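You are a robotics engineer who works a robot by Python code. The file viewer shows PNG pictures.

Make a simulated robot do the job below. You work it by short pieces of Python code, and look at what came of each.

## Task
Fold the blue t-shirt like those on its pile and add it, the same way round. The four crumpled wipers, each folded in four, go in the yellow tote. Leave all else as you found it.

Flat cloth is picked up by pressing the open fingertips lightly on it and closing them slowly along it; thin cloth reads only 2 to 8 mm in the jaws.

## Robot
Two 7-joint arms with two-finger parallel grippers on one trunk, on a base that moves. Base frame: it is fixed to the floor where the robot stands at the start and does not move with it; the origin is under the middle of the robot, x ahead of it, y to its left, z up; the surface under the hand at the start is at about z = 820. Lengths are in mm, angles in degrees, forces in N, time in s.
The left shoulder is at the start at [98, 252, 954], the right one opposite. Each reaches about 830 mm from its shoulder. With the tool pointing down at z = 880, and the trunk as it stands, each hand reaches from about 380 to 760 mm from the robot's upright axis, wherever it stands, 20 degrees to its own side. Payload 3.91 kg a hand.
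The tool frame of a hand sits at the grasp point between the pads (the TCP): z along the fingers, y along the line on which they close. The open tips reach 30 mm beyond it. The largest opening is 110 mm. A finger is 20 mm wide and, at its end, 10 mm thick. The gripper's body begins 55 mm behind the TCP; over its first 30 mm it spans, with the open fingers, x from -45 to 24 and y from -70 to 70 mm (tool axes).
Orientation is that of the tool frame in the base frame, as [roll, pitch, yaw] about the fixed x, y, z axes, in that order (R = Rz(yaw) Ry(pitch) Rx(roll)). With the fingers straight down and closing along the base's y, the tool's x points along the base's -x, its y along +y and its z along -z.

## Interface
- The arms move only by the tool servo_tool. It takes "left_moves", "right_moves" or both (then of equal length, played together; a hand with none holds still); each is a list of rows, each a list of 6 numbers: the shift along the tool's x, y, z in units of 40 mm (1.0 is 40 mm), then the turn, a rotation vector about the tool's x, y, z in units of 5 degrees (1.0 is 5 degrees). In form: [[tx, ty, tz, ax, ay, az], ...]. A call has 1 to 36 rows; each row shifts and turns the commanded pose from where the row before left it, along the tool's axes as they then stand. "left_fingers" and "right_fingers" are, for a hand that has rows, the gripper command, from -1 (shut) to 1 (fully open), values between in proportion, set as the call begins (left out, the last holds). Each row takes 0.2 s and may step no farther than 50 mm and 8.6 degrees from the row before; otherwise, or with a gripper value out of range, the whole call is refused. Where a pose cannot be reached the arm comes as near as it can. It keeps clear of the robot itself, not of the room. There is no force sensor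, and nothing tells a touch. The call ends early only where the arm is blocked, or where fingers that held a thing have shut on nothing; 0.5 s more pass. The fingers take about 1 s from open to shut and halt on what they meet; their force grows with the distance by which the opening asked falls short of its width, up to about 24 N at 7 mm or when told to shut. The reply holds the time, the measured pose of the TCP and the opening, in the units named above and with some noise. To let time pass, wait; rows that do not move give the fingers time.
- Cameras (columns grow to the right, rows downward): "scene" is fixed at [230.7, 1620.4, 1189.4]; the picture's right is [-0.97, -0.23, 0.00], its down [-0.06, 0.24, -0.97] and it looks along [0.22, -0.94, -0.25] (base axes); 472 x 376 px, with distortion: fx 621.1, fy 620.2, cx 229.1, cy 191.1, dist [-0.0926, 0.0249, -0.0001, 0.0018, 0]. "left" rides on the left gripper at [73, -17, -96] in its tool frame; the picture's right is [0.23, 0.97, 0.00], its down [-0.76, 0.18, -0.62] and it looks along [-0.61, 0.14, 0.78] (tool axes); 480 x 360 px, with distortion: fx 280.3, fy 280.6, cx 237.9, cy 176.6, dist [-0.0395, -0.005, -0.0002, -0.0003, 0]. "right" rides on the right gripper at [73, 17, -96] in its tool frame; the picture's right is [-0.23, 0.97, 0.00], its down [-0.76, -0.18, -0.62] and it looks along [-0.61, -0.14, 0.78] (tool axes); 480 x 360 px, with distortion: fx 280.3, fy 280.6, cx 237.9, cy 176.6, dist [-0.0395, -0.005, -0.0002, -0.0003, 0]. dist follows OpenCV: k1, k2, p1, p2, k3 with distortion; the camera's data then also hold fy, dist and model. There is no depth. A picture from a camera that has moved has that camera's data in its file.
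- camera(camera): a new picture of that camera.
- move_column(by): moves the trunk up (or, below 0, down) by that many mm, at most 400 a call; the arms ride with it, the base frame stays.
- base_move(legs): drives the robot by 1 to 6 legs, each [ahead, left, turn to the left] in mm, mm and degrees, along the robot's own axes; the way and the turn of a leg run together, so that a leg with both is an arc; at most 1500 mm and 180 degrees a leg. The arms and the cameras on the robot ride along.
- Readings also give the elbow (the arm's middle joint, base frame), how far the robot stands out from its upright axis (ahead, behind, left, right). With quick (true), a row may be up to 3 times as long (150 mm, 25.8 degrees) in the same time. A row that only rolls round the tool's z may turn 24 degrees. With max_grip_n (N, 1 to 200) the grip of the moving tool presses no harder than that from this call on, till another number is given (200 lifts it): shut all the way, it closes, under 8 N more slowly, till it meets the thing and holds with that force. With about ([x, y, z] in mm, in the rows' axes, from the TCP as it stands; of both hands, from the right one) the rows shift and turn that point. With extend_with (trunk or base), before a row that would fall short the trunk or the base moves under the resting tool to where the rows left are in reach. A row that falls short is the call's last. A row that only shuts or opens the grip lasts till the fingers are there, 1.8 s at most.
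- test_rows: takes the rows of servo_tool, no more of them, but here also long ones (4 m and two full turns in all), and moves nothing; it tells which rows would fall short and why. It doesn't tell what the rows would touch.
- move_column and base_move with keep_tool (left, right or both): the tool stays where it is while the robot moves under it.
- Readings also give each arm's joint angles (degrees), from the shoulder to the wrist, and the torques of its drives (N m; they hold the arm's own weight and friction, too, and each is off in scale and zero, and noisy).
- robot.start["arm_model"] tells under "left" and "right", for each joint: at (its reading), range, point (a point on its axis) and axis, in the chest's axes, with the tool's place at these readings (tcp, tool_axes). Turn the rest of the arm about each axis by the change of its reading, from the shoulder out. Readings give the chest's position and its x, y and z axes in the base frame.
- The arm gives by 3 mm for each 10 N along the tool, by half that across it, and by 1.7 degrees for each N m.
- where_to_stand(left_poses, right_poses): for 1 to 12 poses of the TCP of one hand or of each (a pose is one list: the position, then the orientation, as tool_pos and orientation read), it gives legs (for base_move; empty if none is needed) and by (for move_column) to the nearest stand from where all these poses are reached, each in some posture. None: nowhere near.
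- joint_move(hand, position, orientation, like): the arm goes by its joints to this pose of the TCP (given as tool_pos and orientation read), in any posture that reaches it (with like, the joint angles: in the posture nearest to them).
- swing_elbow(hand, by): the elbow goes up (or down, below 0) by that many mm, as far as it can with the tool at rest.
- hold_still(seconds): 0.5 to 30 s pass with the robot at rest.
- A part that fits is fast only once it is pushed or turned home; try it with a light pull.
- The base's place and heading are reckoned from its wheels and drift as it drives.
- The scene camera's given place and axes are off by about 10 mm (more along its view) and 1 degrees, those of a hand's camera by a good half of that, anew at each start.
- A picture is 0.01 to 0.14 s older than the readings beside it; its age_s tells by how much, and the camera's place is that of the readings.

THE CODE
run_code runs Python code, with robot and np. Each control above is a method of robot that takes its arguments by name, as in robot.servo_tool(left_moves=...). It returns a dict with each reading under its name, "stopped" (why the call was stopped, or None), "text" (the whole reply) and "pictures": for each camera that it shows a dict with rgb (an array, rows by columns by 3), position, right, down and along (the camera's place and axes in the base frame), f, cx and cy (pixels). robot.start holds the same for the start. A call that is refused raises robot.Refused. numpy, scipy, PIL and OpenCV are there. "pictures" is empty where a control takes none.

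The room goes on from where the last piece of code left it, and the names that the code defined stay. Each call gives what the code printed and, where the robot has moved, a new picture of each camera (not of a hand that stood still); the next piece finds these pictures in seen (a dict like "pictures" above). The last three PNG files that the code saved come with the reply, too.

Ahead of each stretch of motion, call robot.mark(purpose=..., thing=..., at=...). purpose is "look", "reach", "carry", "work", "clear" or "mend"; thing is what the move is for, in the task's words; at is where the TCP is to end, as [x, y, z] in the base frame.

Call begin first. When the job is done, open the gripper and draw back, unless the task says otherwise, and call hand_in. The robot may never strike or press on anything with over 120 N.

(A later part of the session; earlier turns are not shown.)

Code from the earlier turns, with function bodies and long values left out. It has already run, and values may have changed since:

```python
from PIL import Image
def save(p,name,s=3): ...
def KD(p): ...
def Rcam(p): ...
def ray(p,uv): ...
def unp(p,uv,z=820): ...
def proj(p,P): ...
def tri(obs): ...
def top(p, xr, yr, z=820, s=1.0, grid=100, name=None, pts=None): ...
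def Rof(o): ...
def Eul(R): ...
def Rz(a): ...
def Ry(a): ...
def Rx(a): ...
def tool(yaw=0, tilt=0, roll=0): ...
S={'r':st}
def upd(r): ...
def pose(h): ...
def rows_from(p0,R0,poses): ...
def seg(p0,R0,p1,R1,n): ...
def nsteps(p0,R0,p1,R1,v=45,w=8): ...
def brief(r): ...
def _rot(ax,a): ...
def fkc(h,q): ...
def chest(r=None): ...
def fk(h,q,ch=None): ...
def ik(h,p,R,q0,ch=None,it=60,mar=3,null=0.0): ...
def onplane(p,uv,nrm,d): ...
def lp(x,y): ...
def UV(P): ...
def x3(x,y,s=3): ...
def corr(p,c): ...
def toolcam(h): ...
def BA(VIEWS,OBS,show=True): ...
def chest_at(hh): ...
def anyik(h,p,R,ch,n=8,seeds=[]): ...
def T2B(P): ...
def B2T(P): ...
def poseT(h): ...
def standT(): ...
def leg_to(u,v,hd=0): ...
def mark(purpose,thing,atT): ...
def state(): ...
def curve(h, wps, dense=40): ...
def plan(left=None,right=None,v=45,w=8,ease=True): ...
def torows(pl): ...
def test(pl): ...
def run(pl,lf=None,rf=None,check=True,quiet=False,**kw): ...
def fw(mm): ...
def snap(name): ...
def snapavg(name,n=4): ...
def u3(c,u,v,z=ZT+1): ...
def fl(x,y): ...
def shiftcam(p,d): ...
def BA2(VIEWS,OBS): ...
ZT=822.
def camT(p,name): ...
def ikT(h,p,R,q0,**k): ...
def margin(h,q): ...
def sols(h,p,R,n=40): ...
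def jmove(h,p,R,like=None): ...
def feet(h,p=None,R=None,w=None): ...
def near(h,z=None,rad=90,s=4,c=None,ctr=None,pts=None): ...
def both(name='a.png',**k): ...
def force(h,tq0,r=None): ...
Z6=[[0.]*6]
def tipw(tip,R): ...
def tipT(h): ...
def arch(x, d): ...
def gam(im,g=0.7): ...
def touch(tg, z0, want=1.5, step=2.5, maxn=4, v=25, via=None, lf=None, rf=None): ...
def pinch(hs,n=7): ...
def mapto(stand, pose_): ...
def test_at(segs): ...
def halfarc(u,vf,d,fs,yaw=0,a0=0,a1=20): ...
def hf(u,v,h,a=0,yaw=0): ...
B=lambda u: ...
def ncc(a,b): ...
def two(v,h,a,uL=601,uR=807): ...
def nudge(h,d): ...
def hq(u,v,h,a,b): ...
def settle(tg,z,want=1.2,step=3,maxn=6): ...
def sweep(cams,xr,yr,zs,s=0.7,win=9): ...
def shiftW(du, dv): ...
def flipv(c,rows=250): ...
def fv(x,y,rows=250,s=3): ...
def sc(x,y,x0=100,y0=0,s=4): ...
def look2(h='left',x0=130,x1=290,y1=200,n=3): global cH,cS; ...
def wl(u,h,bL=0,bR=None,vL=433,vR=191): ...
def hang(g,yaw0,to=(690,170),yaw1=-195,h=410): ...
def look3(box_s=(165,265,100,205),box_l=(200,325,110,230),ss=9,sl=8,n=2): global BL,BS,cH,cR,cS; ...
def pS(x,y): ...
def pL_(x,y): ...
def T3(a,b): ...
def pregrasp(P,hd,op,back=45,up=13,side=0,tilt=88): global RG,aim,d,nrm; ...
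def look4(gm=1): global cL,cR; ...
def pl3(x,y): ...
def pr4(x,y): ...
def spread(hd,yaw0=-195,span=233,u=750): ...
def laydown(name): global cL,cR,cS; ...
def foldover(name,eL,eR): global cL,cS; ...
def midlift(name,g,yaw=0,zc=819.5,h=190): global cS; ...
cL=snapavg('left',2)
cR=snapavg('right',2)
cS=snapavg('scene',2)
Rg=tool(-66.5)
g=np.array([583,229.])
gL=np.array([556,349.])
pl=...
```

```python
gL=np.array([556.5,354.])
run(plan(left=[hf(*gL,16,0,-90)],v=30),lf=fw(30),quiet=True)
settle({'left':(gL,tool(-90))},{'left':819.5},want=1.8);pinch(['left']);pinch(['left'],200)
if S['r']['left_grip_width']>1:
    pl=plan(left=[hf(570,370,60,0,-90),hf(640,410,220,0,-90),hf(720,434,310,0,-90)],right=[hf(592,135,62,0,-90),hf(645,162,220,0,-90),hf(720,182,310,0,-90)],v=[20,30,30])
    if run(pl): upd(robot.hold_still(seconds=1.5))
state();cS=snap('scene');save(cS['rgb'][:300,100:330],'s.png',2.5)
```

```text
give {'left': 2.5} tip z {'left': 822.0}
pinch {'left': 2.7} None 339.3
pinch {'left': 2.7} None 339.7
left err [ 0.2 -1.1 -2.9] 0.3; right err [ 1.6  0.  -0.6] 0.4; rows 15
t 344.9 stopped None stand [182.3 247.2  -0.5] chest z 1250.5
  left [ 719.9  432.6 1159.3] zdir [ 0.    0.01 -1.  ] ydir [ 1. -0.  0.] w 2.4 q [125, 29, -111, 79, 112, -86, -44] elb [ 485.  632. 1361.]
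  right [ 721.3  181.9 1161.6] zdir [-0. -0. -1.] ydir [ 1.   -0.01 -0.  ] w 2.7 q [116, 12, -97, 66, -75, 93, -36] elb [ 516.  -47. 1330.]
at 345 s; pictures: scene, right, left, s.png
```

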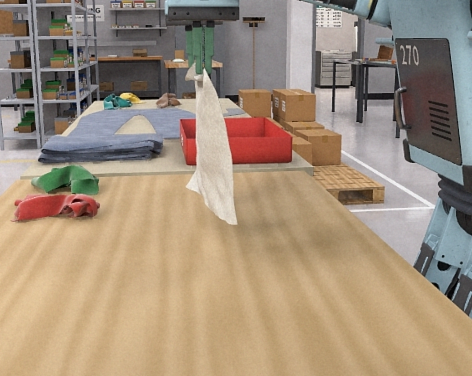

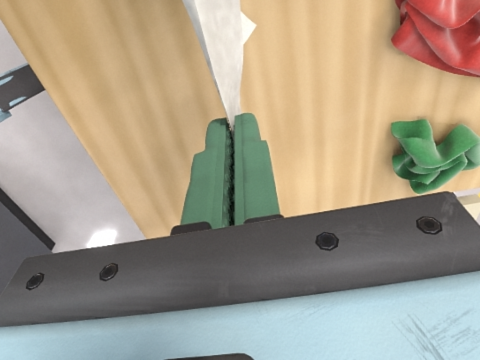

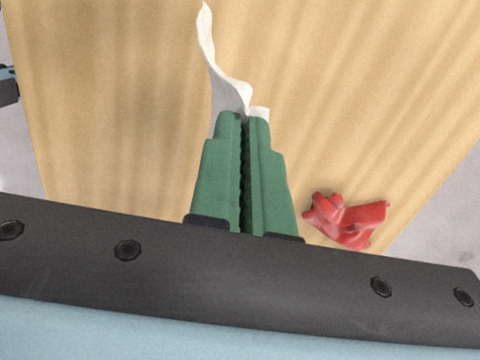

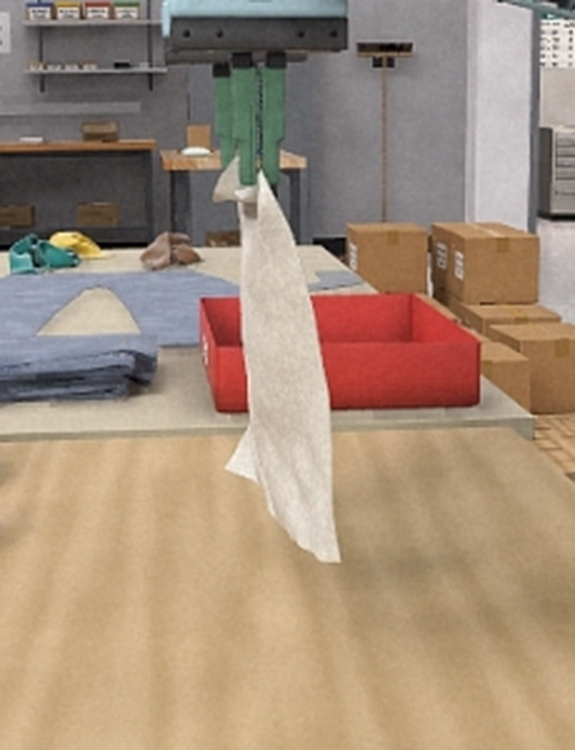

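```python
def lay2(name,pts,vL,vR,lean=0):
    f=lambda u,h,b=0:(tipw([u,vL,ZT+h],Ry(-b)@tool(-90,lean)),tipw([u,vR,ZT+h],Ry(-b)@Rx(lean)@tool(-90)))
    w=[f(*x) for x in pts]
    pl=plan(left=[x[0] for x in w],right=[x[1] for x in w],v=25)
    mark('work',name,pl['right'][-1][0]);run(pl);state()
    global cS,cL,cR
    cS=snapavg('scene',1);cL=snapavg('left',2);cR=snapavg('right',2)
    Image.fromarray(gam(np.hstack([top(c,(450,760),(120,500),z=ZT+2,s=1.9,grid=50) for c in(cL,cR)]),1.3)).save('a.png')
lay2('the white wiper',[(715,262,6),(660,225,10),(580,170,10),(505,112,5)],434,182)
```

```text
left err [-1.1 -0.5  1.3] 0.4; right err [ 0.1 -0.3  0.3] 0.4; rows 14
t 348.9 stopped None stand [182.3 247.2  -0.5] chest z 1249.6
  left [501.3 433.5 965.2] zdir [ 0.08 -0.   -1.  ] ydir [1.   0.   0.08] w 2.4 q [115, 44, -126, 134, 74, -65, 3] elb [ 457.  709. 1291.]
  right [502.5 181.7 964.2] zdir [ 0.08 -0.   -1.  ] ydir [1.   0.   0.08] w 2.7 q [105, 22, -112, 123, -103, 72, 13] elb [ 514. -108. 1259.]
at 349 s; pictures: scene, right, left, a.png
```

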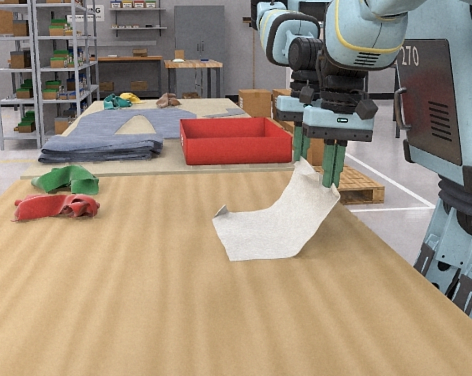

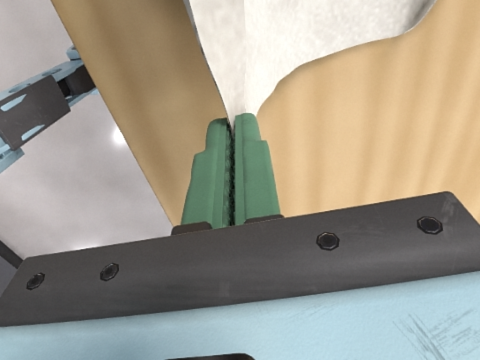

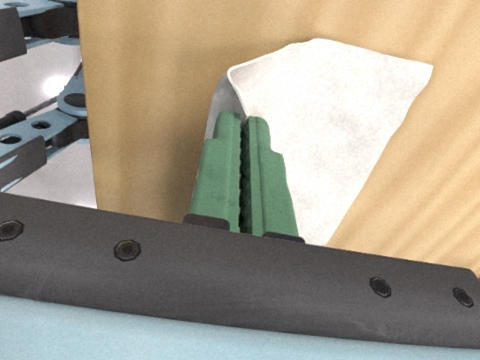

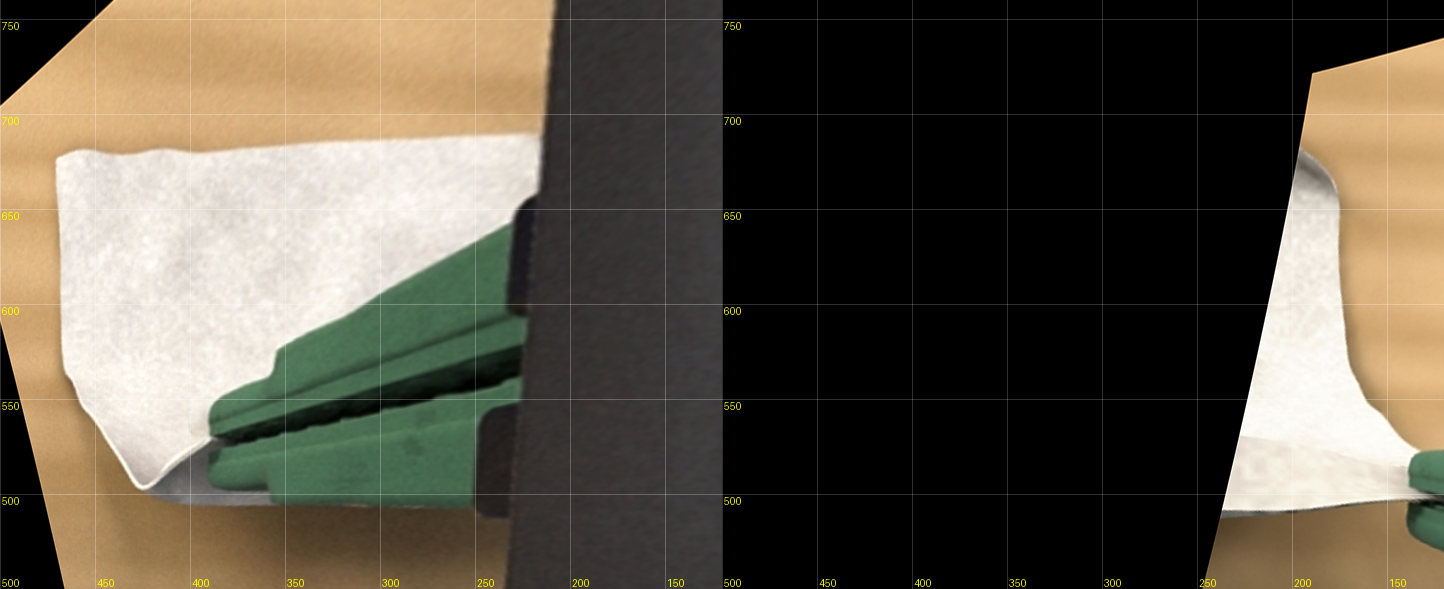

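```python
def foldover(name,eL,eR,swL=(1,0),swR=(1,0),bL=28,bR=20,hs=9):
    eL=np.array(eL,float);eR=np.array(eR,float);sL=tipT('left')[:2];sR=tipT('right')[:2];swL=np.array(swL,float);swR=np.array(swR,float)
    def f(t,h,k,du=0,hR=None):
        a=sL+(eL-sL)*t+swL*du;b=sR+(eR-sR)*t+swR*du
        return tipw([a[0],a[1],ZT+h],Ry(bL*k)@tool(-90,0)),tipw([b[0],b[1],ZT+(hR or h)],Ry(bR*k)@tool(-90))
    w=[f(0.33,105,0.3),f(0.75,68,0.7),f(0.97,36,0.95),f(1,19,1)]
    if not run(plan(left=[x[0] for x in w],right=[x[1] for x in w],v=[22,22,20,14])): return
    c=(eL+eR)/2
    mark('clear',name,[c[0]-30,c[1],1050])
    upd(robot.servo_tool(left_moves=Z6,right_moves=Z6,left_fingers=fw(24),right_fingers=fw(24)))
    w=[f(1,hs+2,0.3,18,hs+4),f(1,hs-1,0,45,hs+1),f(1,hs-1,0,80,hs+1),f(1,60,0,84)]
    run(plan(left=[x[0] for x in w]+[hf(c[0]-85,c[1]+50,215,0,-20)],right=[x[1] for x in w]+[hf(600,40,230,0,-20)],v=[16,16,18,30,45]))
    state()
    global cS,cL
    cS=snapavg('scene',2);cL=snapavg('left',2)
    Image.fromarray(gam(top(cL,(500,760),(120,500),z=ZT+4,s=2.6,grid=50),1.3)).save('a.png');save(cS['rgb'][180:280,180:340],'s.png',5)
foldover('the white wiper',[625,455],[638,193],bL=15,bR=15)
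```

```text
left err [ 0.2 -0.8 -0.9] 0.3; right err [-0.1  0.4  1. ] 0.2; rows 10
left err [ 0.2 -0.2  0.7] 0.5; right err [-0.4 -0.  -0.6] 0.3; rows 17
t 356.1 stopped None stand [182.3 247.2  -0.5] chest z 1250.0
  left [ 546.7  373.8 1067.7] zdir [-0.    0.01 -1.  ] ydir [0.34 0.94 0.01] w 24.3 q [128, 32, -119, 121, 104, -68, 61] elb [ 472.  651. 1368.]
  right [ 599.6   40.  1081.4] zdir [ 0.  0. -1.] ydir [0.34 0.94 0.01] w 23.7 q [116, 45, -104, 112, -82, 83, -95] elb [ 441. -223. 1304.]
at 356 s; pictures: scene, right, left, a.png, s.png
```

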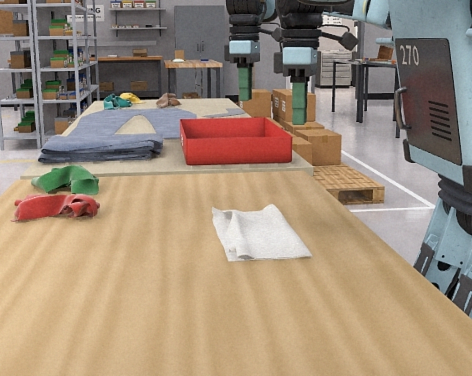

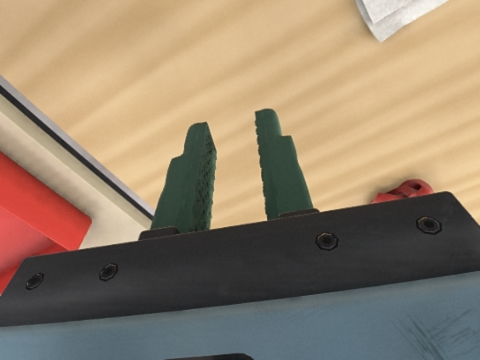

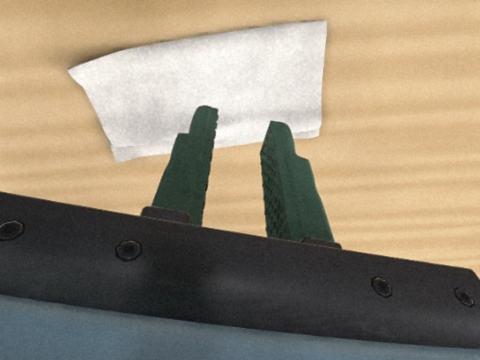

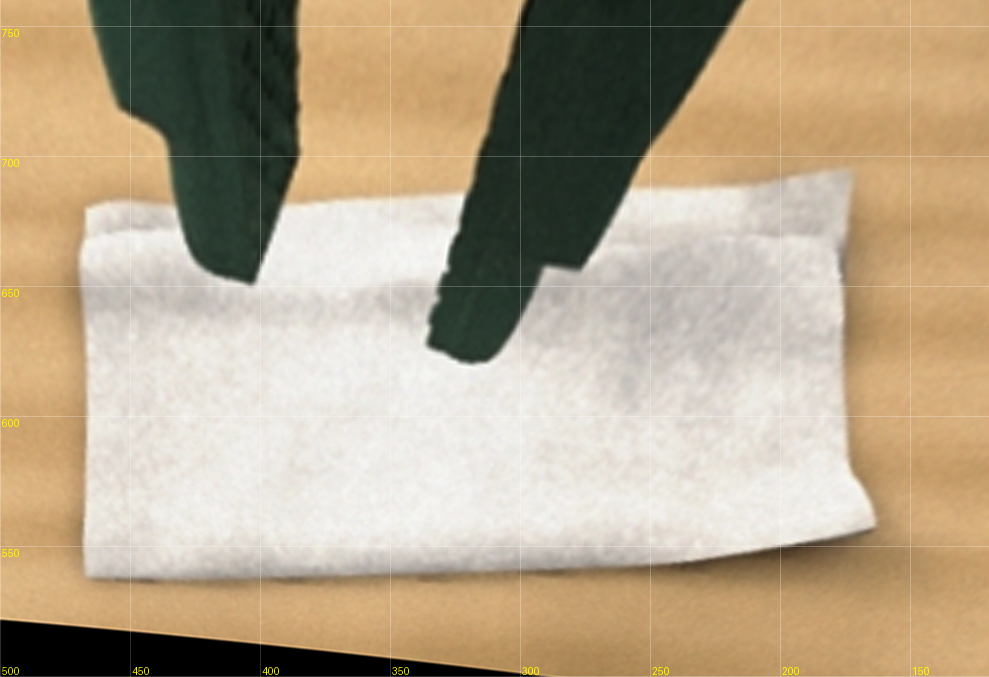

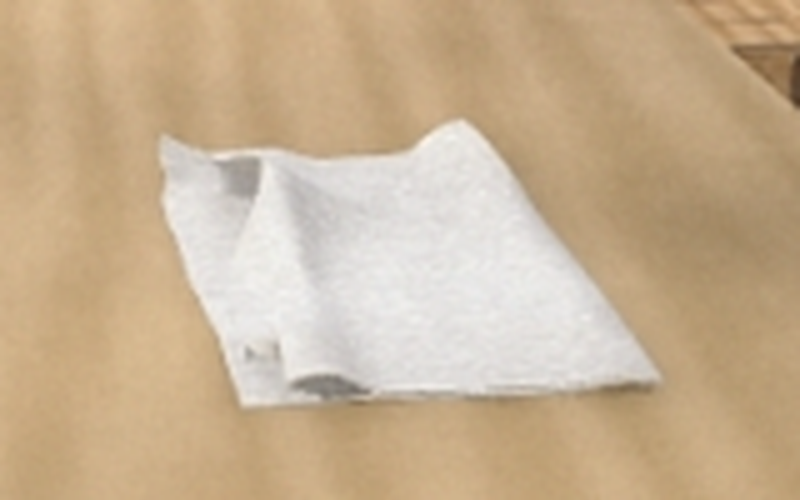

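```python
print(state())
```

```text
t 356.1 stopped None stand [182.3 247.2  -0.5] chest z 1250.0
  left [ 546.7  373.8 1067.7] zdir [-0.    0.01 -1.  ] ydir [0.34 0.94 0.01] w 24.3 q [128, 32, -119, 121, 104, -68, 61] elb [ 472.  651. 1368.]
  right [ 599.6   40.  1081.4] zdir [ 0.  0. -1.] ydir [0.34 0.94 0.01] w 23.7 q [116, 45, -104, 112, -82, 83, -95] elb [ 441. -223. 1304.]
None
at 356 s; pictures: none, as the robot has not moved
```

```python
cL=snapavg('left',3);cR=snapavg('right',3);cS=snapavg('scene',3)
a=top(cL,(480,760),(130,510),z=ZT+3,s=2.2,grid=50)
b=top(cR,(480,760),(130,510),z=ZT+3,s=2.2,grid=50)
Image.fromarray(np.vstack([a,b])).save('a.png')
save(cS['rgb'],'s.png',2)
Image.fromarray(np.hstack([cL['rgb'],cR['rgb']])).resize((1920,720),Image.LANCZOS).save('b.png')
```

```text
at 356 s; pictures: a.png, s.png, b.png
```

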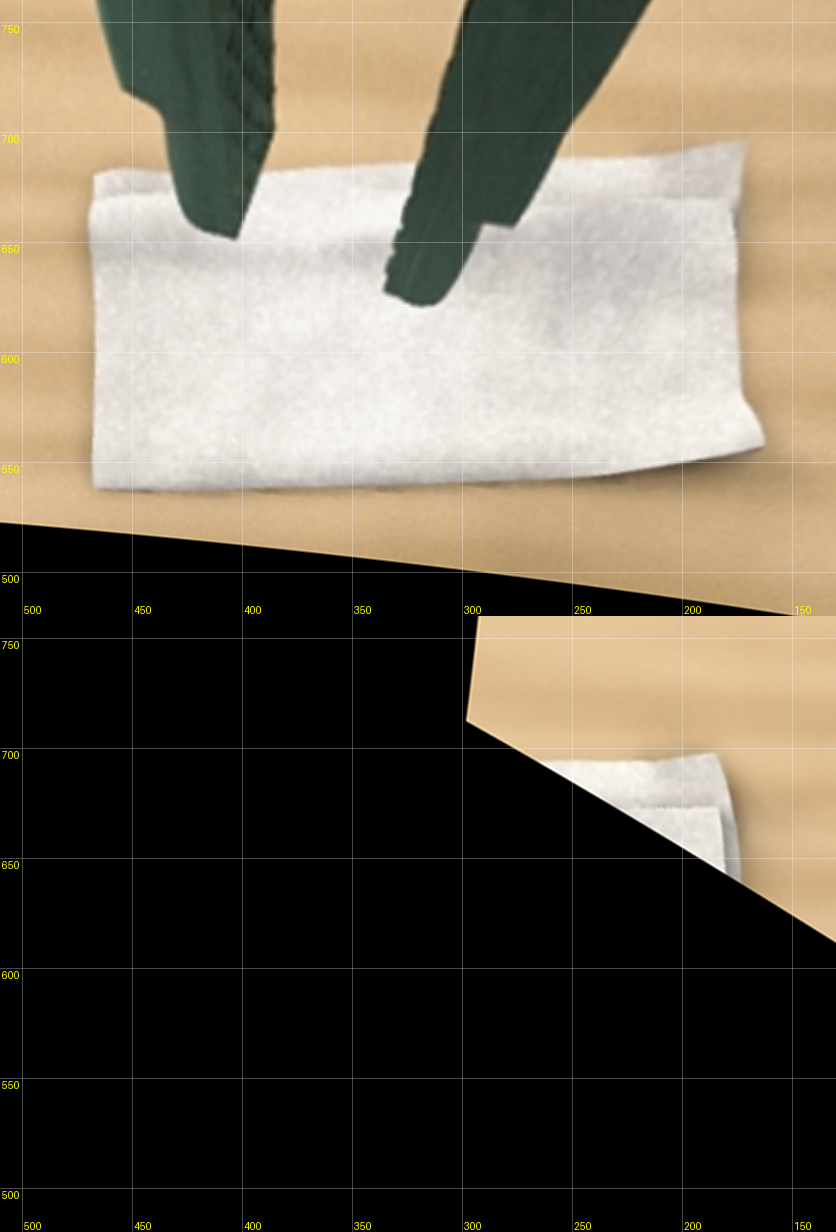

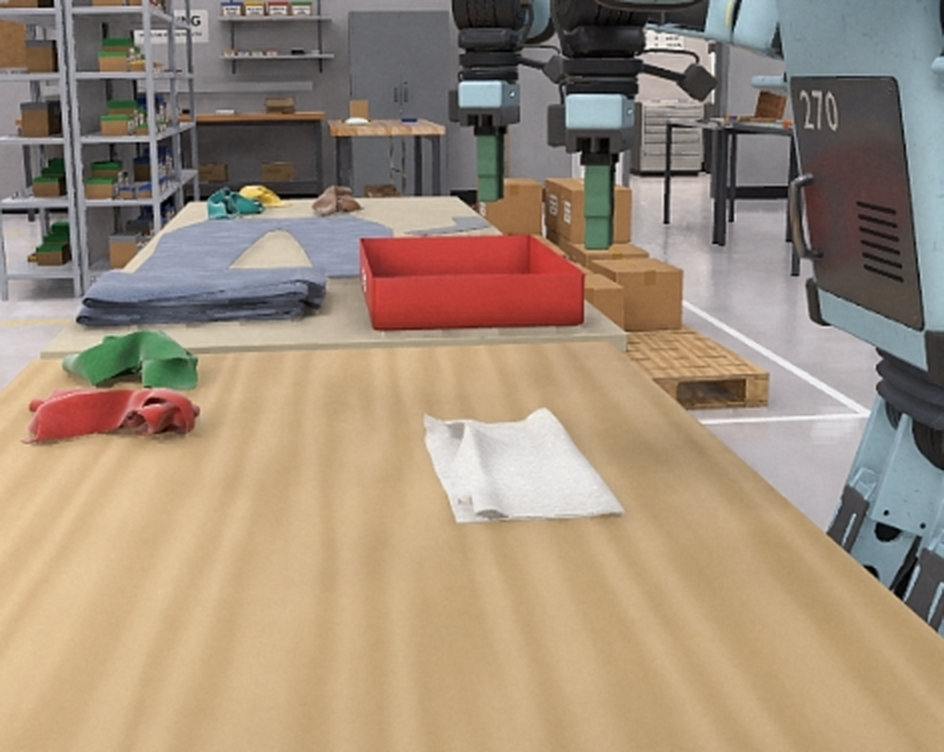

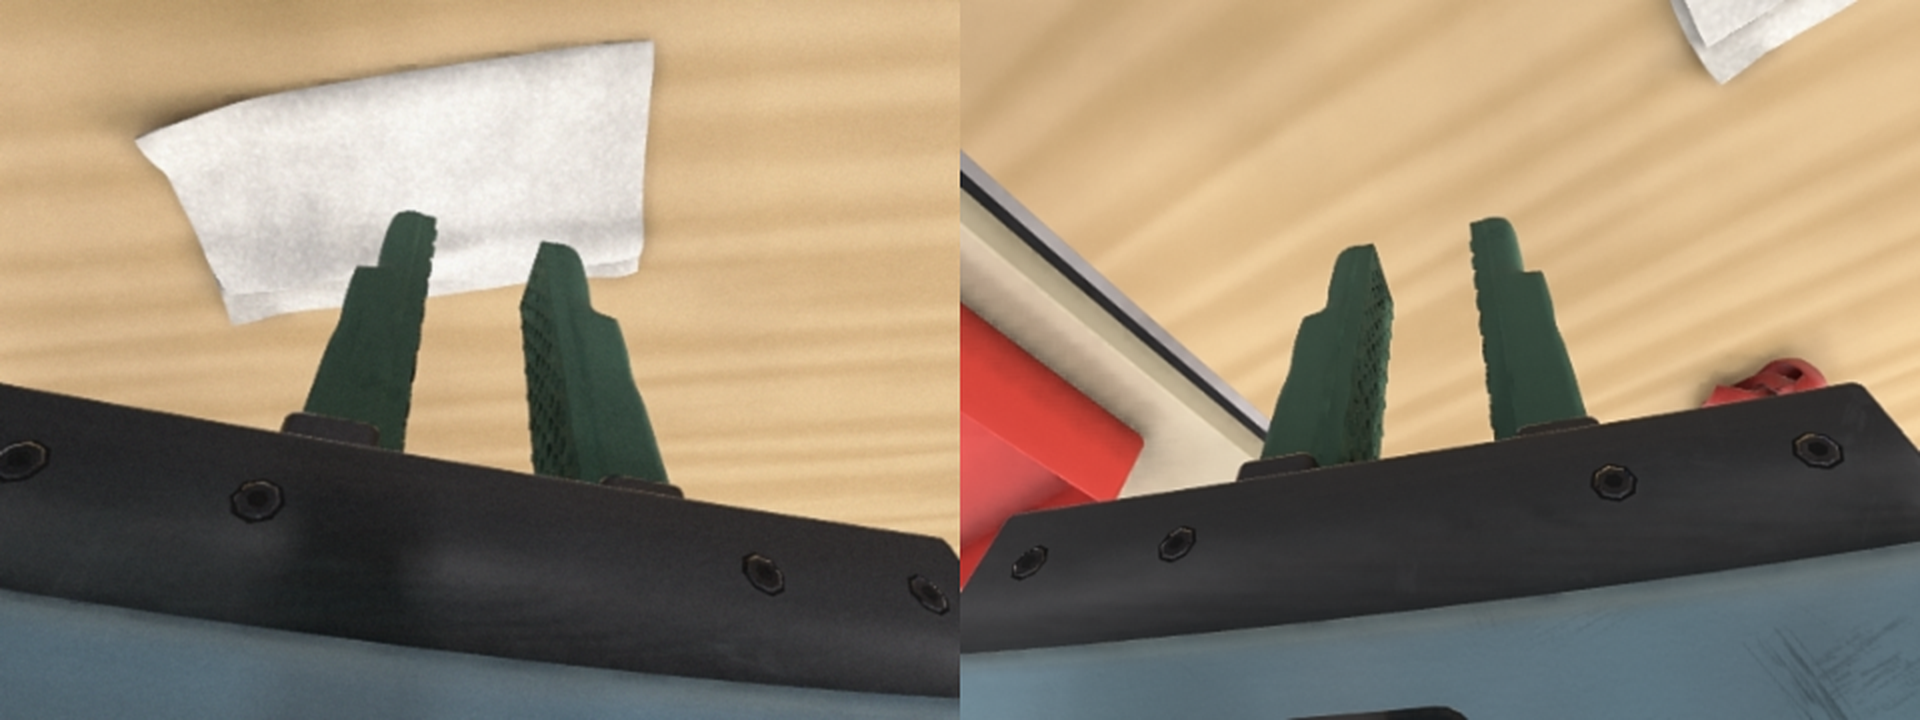

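```python
cS=snapavg('scene',6)
save(gam(cS['rgb'][190:275,195:325],1.8),'s.png',9)
for px in [(229,260),(311,256),(272,204),(213,207),(232,213),(237,254),(250,258)]:
    print(px,onplane(cS,px,ZT+2).round(0))
```

```text
Traceback (most recent call last):
  File "code103", line 4, in <module>
    print(px,onplane(cS,px,ZT+2).round(0))
             ~~~~~~~^^^^^^^^^^^^
TypeError: onplane() missing 1 required positional argument: 'd'
at 356 s; pictures: s.png
```

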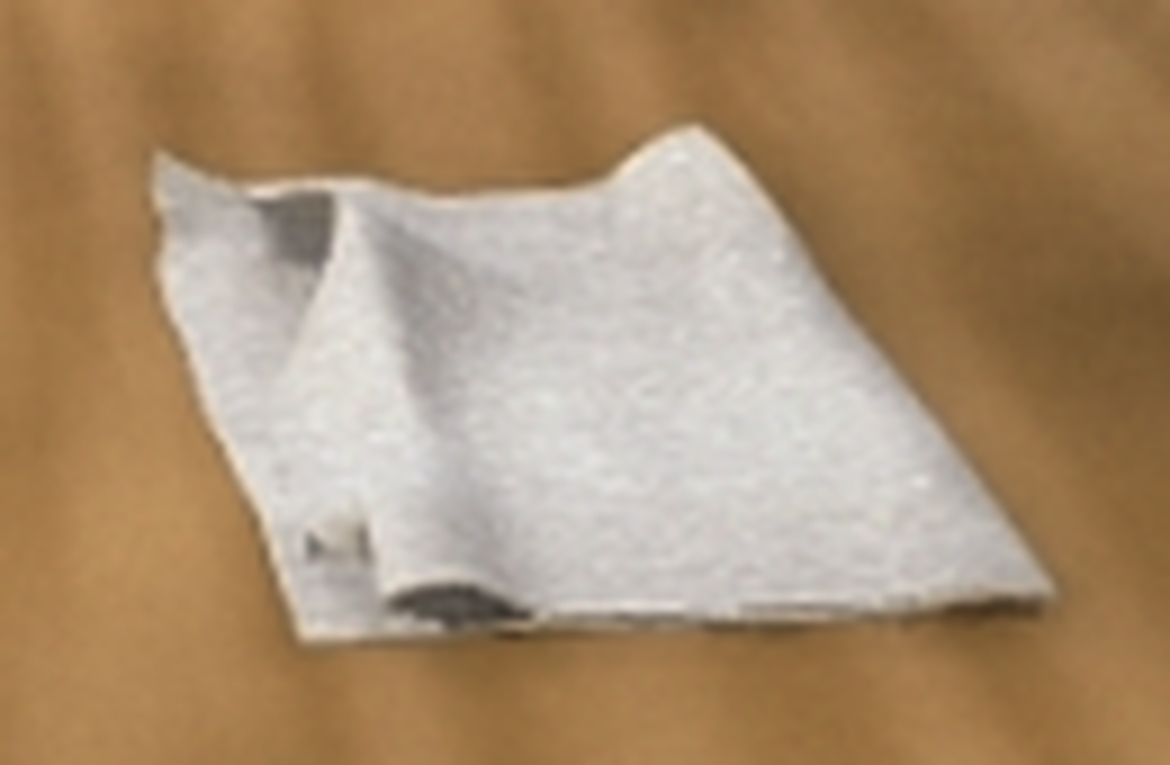

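```python
g=np.array([607.,321.]);yaw=2
mark('reach','white wiper',[*g,855])
run(plan(left=[hf(*g,110,0,yaw),hf(*g,25,0,yaw)],v=[45,30]),lf=fw(58))
z=settle({'left':(g,tool(yaw))},{'left':819.5},want=2)
mark('work','white wiper',[*g,1040]);pinch(['left']);pinch(['left'],200)
state()
cS=snapavg('scene',3);cL=snapavg('left',2)
save(gam(cS['rgb'][170:275,195:325],1.6),'s.png',7);save(gam(cL['rgb'][:260,60:420],1.5),'l.png',3)
```

```text
left err [ 0.3 -1.6 -0.2] 0.4; rows 7
give {'left': 2.7} tip z {'left': 822.2}
pinch {'left': 13.5} None 363.0
pinch {'left': 11.4} None 364.0
t 364.0 stopped None stand [182.3 247.2  -0.5] chest z 1250.3
  left [607.5 320.  852.3] zdir [ 0.01 -0.   -1.  ] ydir [-0.04  1.   -0.01] w 11.4 q [100, 15, -125, 92, 87, -54, 81] elb [ 529.  560. 1222.]
  right [ 599.9   40.4 1081.8] zdir [ 0.  0. -1.] ydir [0.35 0.94 0.  ] w 23.7 q [116, 45, -104, 112, -82, 83, -95] elb [ 441. -223. 1305.]
at 364 s; pictures: scene, left, s.png, l.png
```

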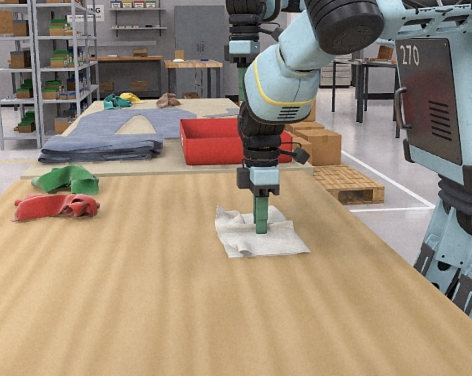

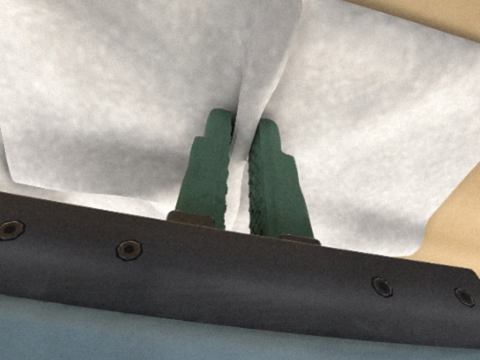

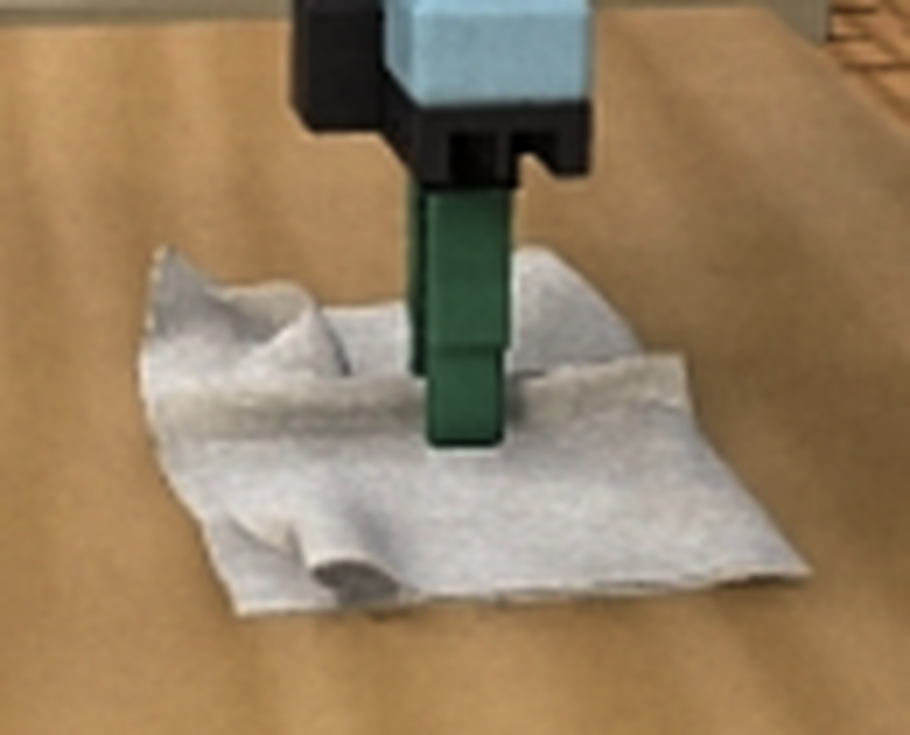

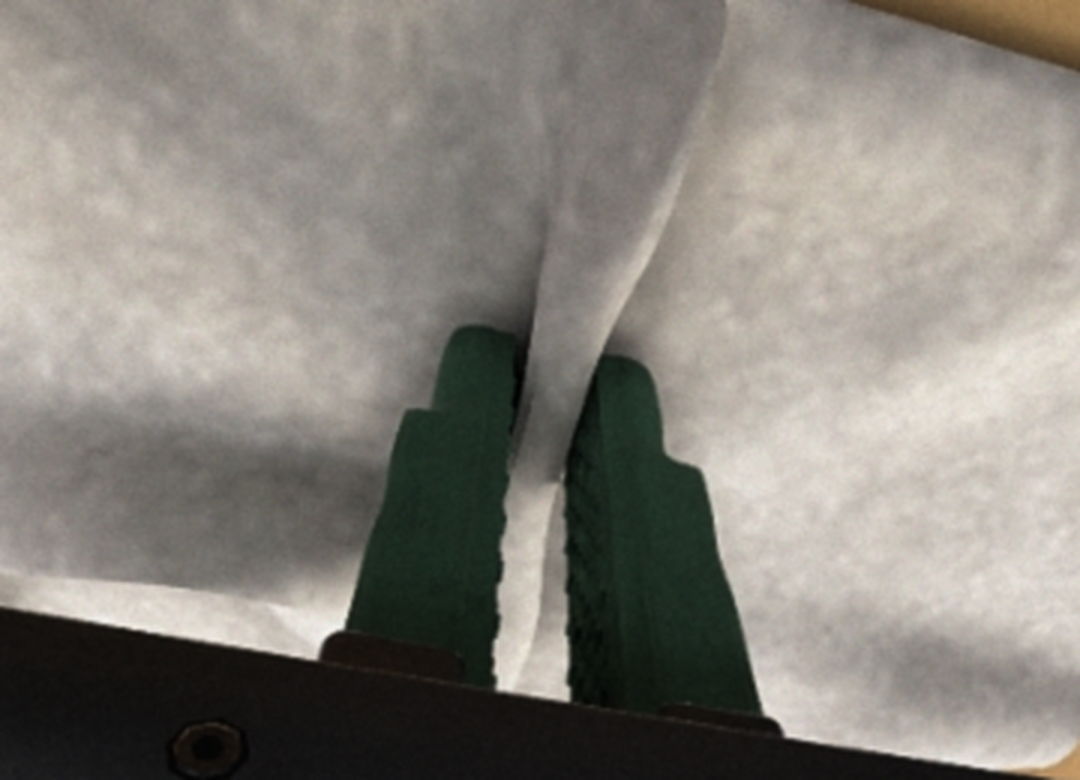

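```python
mark('mend','white wiper',[g[0],g[1]-6,852])
zc=z['left']
upd(robot.servo_tool(left_moves=nudge('left',[0,0,8])))
upd(robot.servo_tool(left_moves=nudge('left',[0,-6.5,0]),left_fingers=fw(25)))
state()
upd(robot.servo_tool(left_moves=nudge('left',[0,0,-8])))
print(tipT('left'))
pinch(['left'],200)
state()
cS=snapavg('scene',3);cL=snapavg('left',2)
save(gam(cS['rgb'][170:275,195:325],1.6),'s.png',7);save(gam(cL['rgb'][:260,60:420],1.5),'l.png',3)
```

```text
t 365.5 stopped None stand [182.3 247.2  -0.5] chest z 1250.3
  left [607.6 314.1 858.5] zdir [ 0.01 -0.01 -1.  ] ydir [-0.04  1.   -0.01] w 25.2 q [100, 15, -124, 92, 87, -55, 81] elb [ 528.  556. 1224.]
  right [ 600.2   40.5 1081.8] zdir [ 0.  0. -1.] ydir [0.35 0.94 0.  ] w 23.7 q [116, 45, -104, 112, -82, 83, -95] elb [ 441. -223. 1305.]
[607.56051606 314.05521233 822.40082246]
pinch {'left': 9.3} None 367.2
t 367.2 stopped None stand [182.3 247.1  -0.5] chest z 1250.3
  left [607.3 314.7 852.3] zdir [ 0.01 -0.01 -1.  ] ydir [-0.04  1.   -0.01] w 9.3 q [100, 14, -126, 91, 87, -54, 81] elb [ 529.  554. 1223.]
  right [ 599.8   40.5 1081.6] zdir [ 0.  0. -1.] ydir [0.35 0.94 0.  ] w 23.7 q [116, 45, -104, 112, -82, 83, -95] elb [ 441. -223. 1305.]
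at 367 s; pictures: scene, left, s.png, l.png
```

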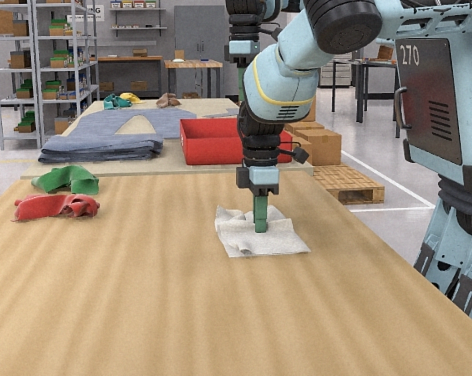

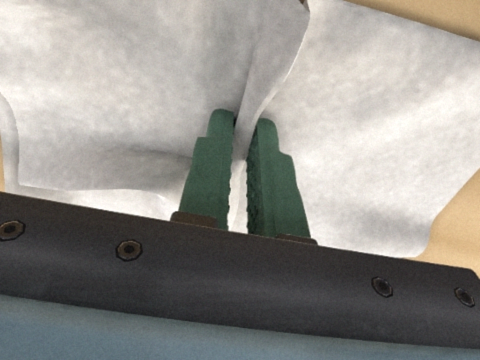

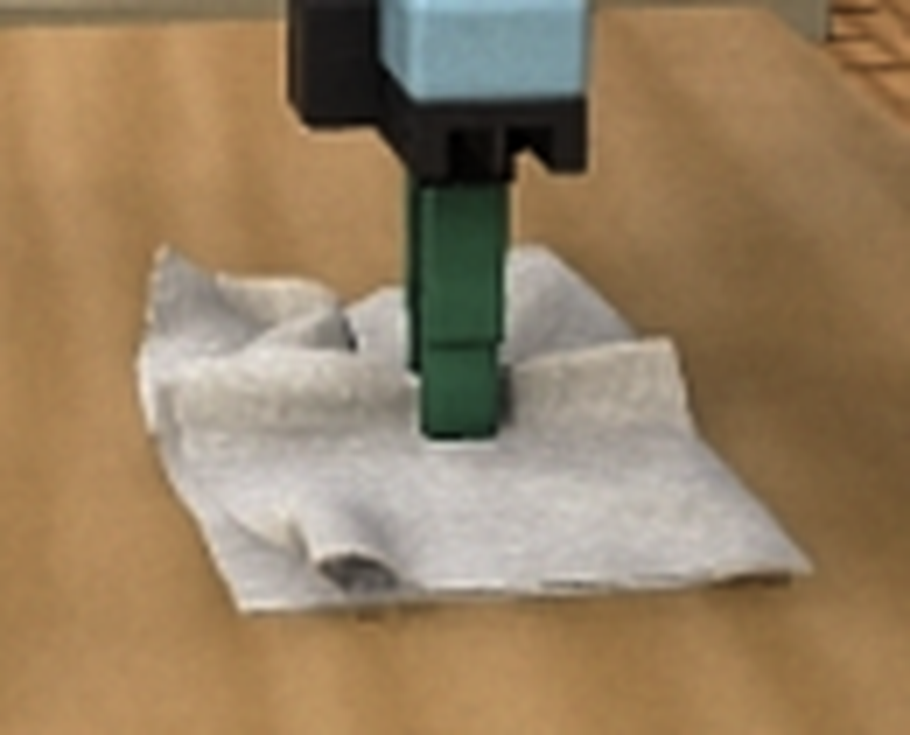

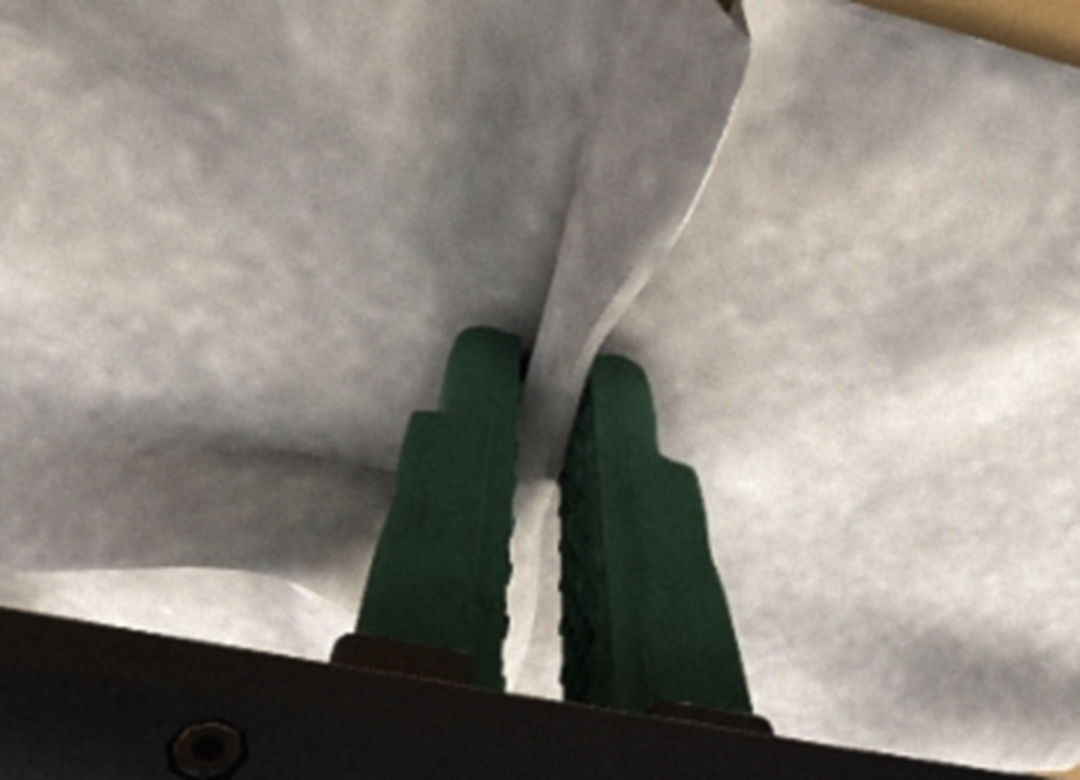

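```python
g=np.array([607.,314.5])
mark('work','white wiper',[*g,1040])
run(plan(left=[hf(*g,45,0,yaw)],v=15));state()
cS=snapavg('scene',3);cL=snapavg('left',2)
save(gam(cS['rgb'][160:275,195:325],1.6),'s.png',7);save(gam(cL['rgb'][:260,60:420],1.5),'l.png',3)
```

```text
left err [ 0.  -0.7 -2.1] 0.3; rows 4
t 368.4 stopped None stand [182.3 247.2  -0.5] chest z 1250.3
  left [607.  313.8 894.9] zdir [-0.  0. -1.] ydir [-0.03  1.    0.  ] w 6.9 q [104, 16, -123, 95, 90, -58, 81] elb [ 528.  563. 1248.]
  right [ 600.2   40.3 1081.8] zdir [ 0.  0. -1.] ydir [0.35 0.94 0.  ] w 23.7 q [116, 45, -104, 112, -82, 83, -95] elb [ 441. -223. 1305.]
at 369 s; pictures: scene, left, s.png, l.png
```

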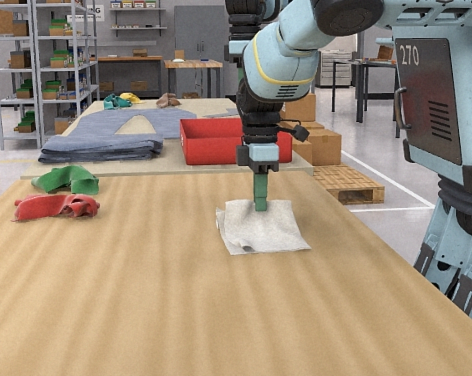

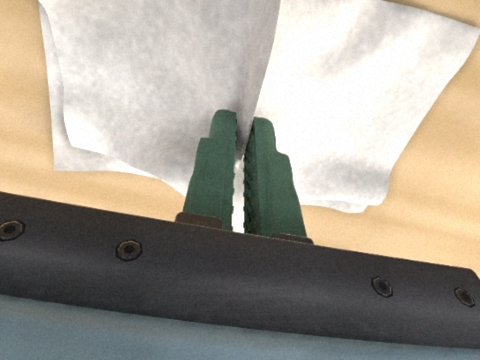

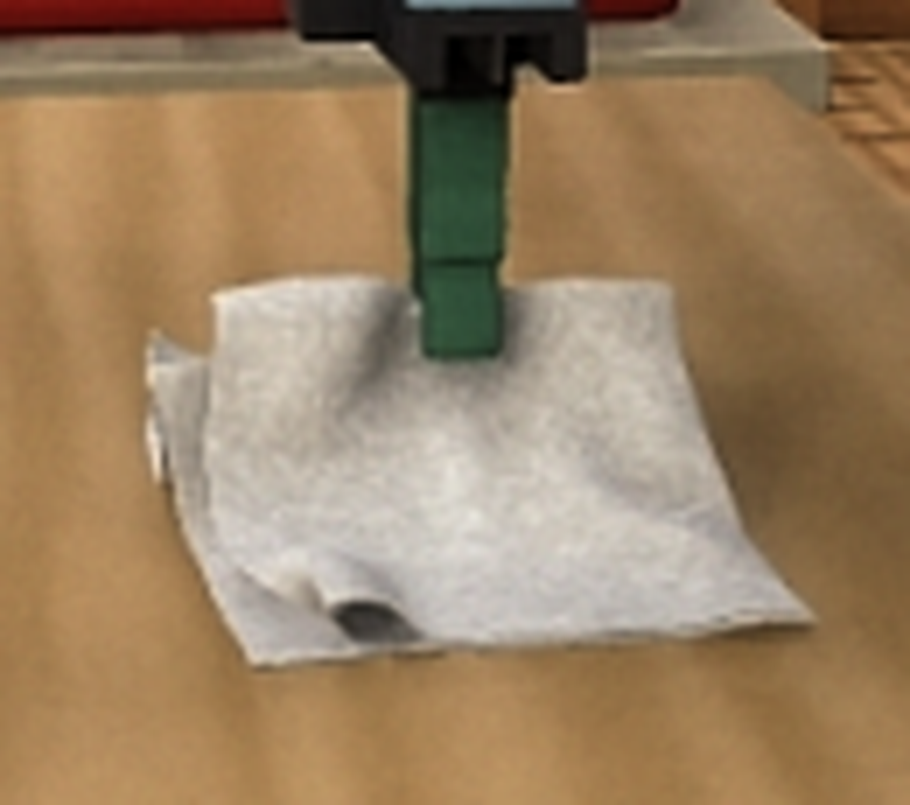

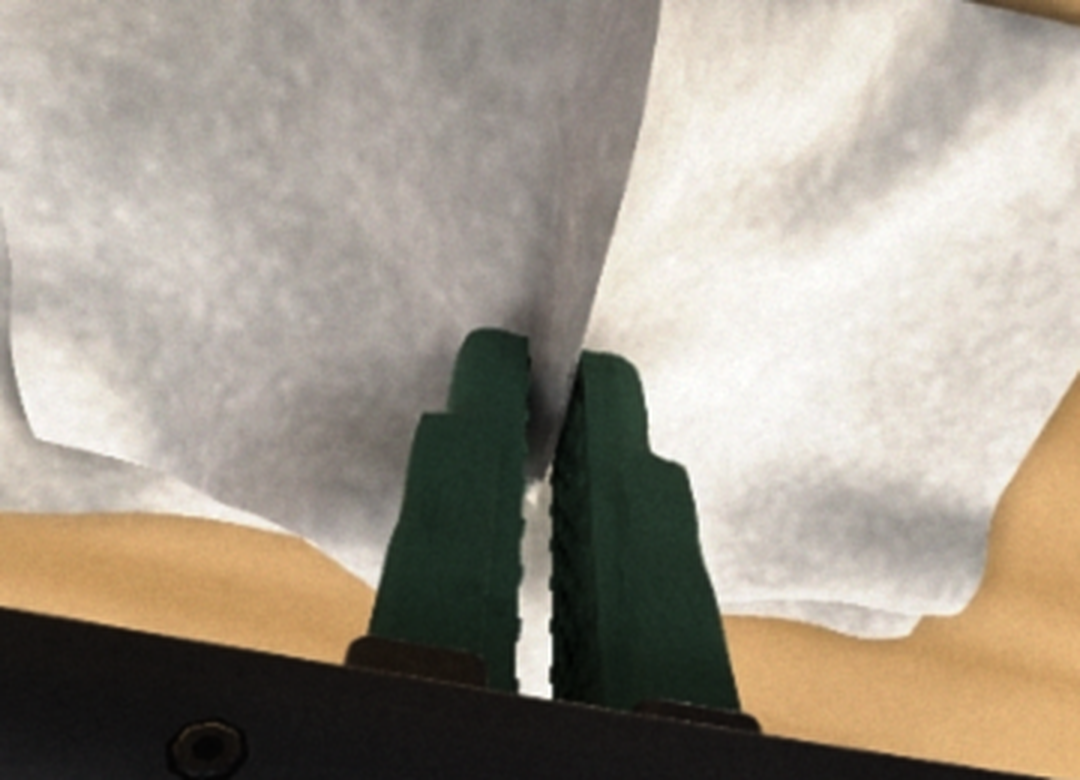

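```python
cS=snapavg('scene',8);cL=snapavg('left',4);cR=snapavg('right',3)
save(gam(cS['rgb'][190:262,205:275],2.0),'s.png',14)
Image.fromarray(gam(np.hstack([top(c,(500,760),(170,470),z=ZT+2,s=2.6,grid=50) for c in(cL,cR)]),1.5)).save('a.png')
for P in [(685,315,824),(685,315,845),(685,315,880),(668,315,880),(685,430,824),(690,230,824),(690,230,840)]:
    q=proj(cS,np.array(P,float));print(P,((np.ravel(q)-[205,190]+.5)*14).round(0))
state()
```

```text
(685, 315, 824) [231. 605.]
(685, 315, 845) [230. 458.]
(685, 315, 880) [228. 209.]
(668, 315, 880) [353. 205.]
(685, 430, 824) [322. 880.]
(690, 230, 824) [140. 434.]
(690, 230, 840) [139. 329.]
t 368.4 stopped None stand [182.3 247.2  -0.5] chest z 1250.3
  left [607.  313.8 894.9] zdir [-0.  0. -1.] ydir [-0.03  1.    0.  ] w 6.9 q [104, 16, -123, 95, 90, -58, 81] elb [ 528.  563. 1248.]
  right [ 600.2   40.3 1081.8] zdir [ 0.  0. -1.] ydir [0.35 0.94 0.  ] w 23.7 q [116, 45, -104, 112, -82, 83, -95] elb [ 441. -223. 1305.]
at 369 s; pictures: s.png, a.png
```

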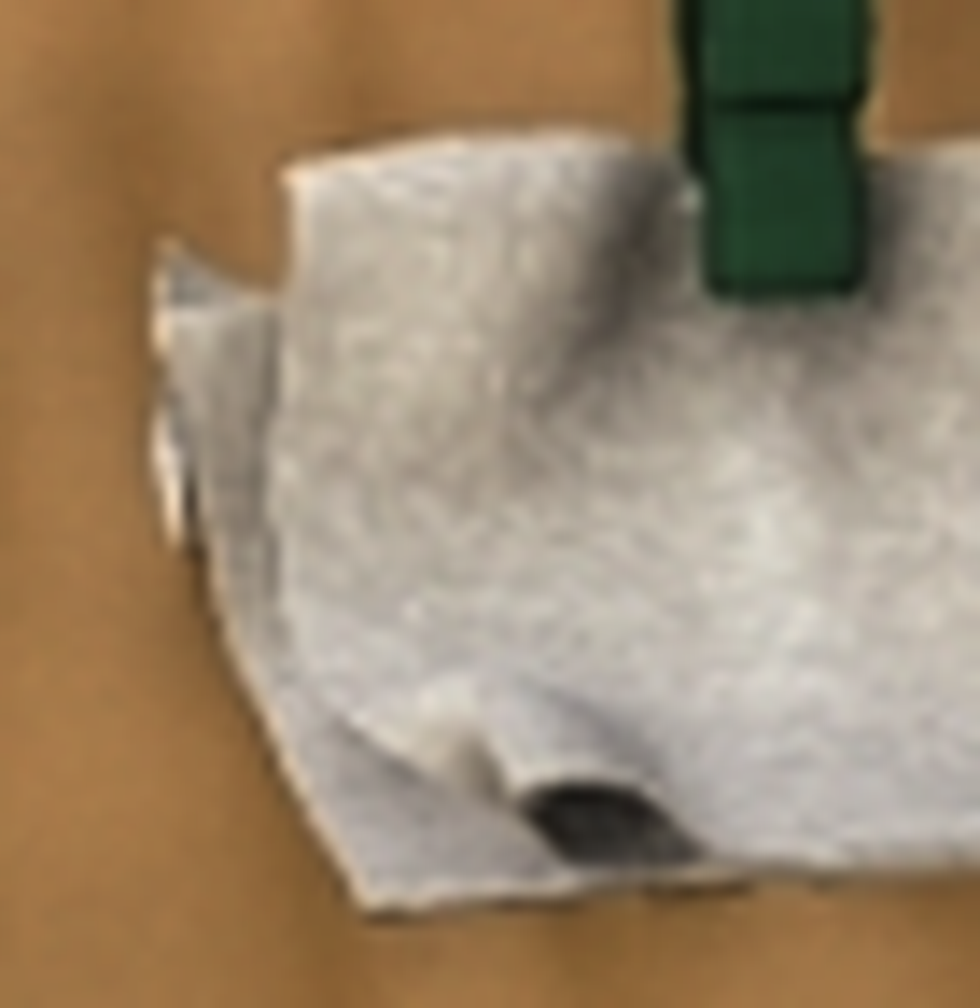

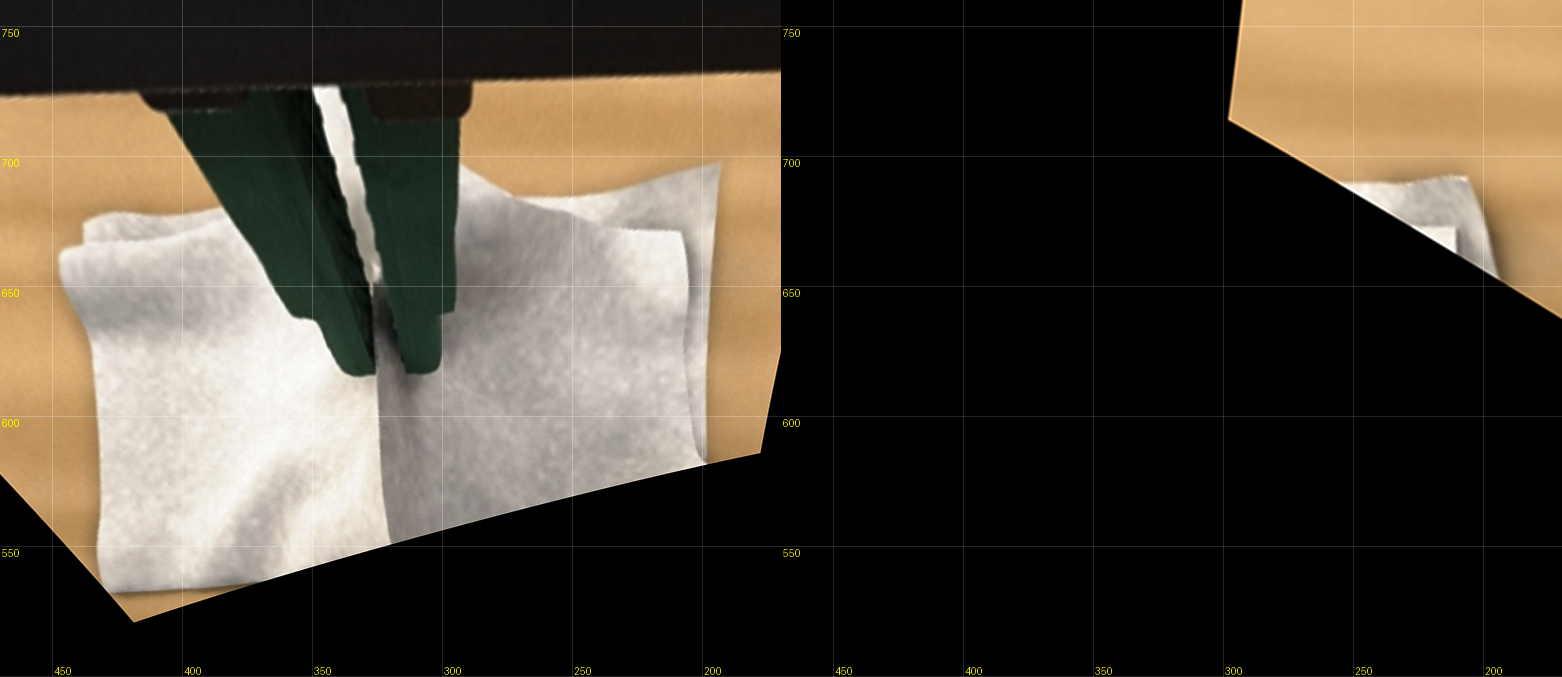

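```python
run(plan(left=[hf(*g,100,0,yaw)],v=18));state()
cS=snapavg('scene',5);cL=snapavg('left',2)
save(gam(cS['rgb'][150:262,200:320],1.8),'s.png',8);save(gam(cL['rgb'][:260,60:420],1.5),'l.png',3)
```

```text
left err [ 0.1 -0.2 -0.2] 0.4; rows 5
t 369.9 stopped None stand [182.3 247.2  -0.5] chest z 1249.7
  left [607.1 314.3 951.8] zdir [-0.01  0.   -1.  ] ydir [-0.04  1.    0.  ] w 6.9 q [110, 18, -120, 100, 96, -62, 80] elb [ 525.  575. 1284.]
  right [ 600.2   40.3 1081.6] zdir [ 0.  0. -1.] ydir [0.35 0.94 0.  ] w 23.7 q [116, 45, -104, 112, -82, 83, -95] elb [ 441. -224. 1304.]
at 370 s; pictures: scene, left, s.png, l.png
```

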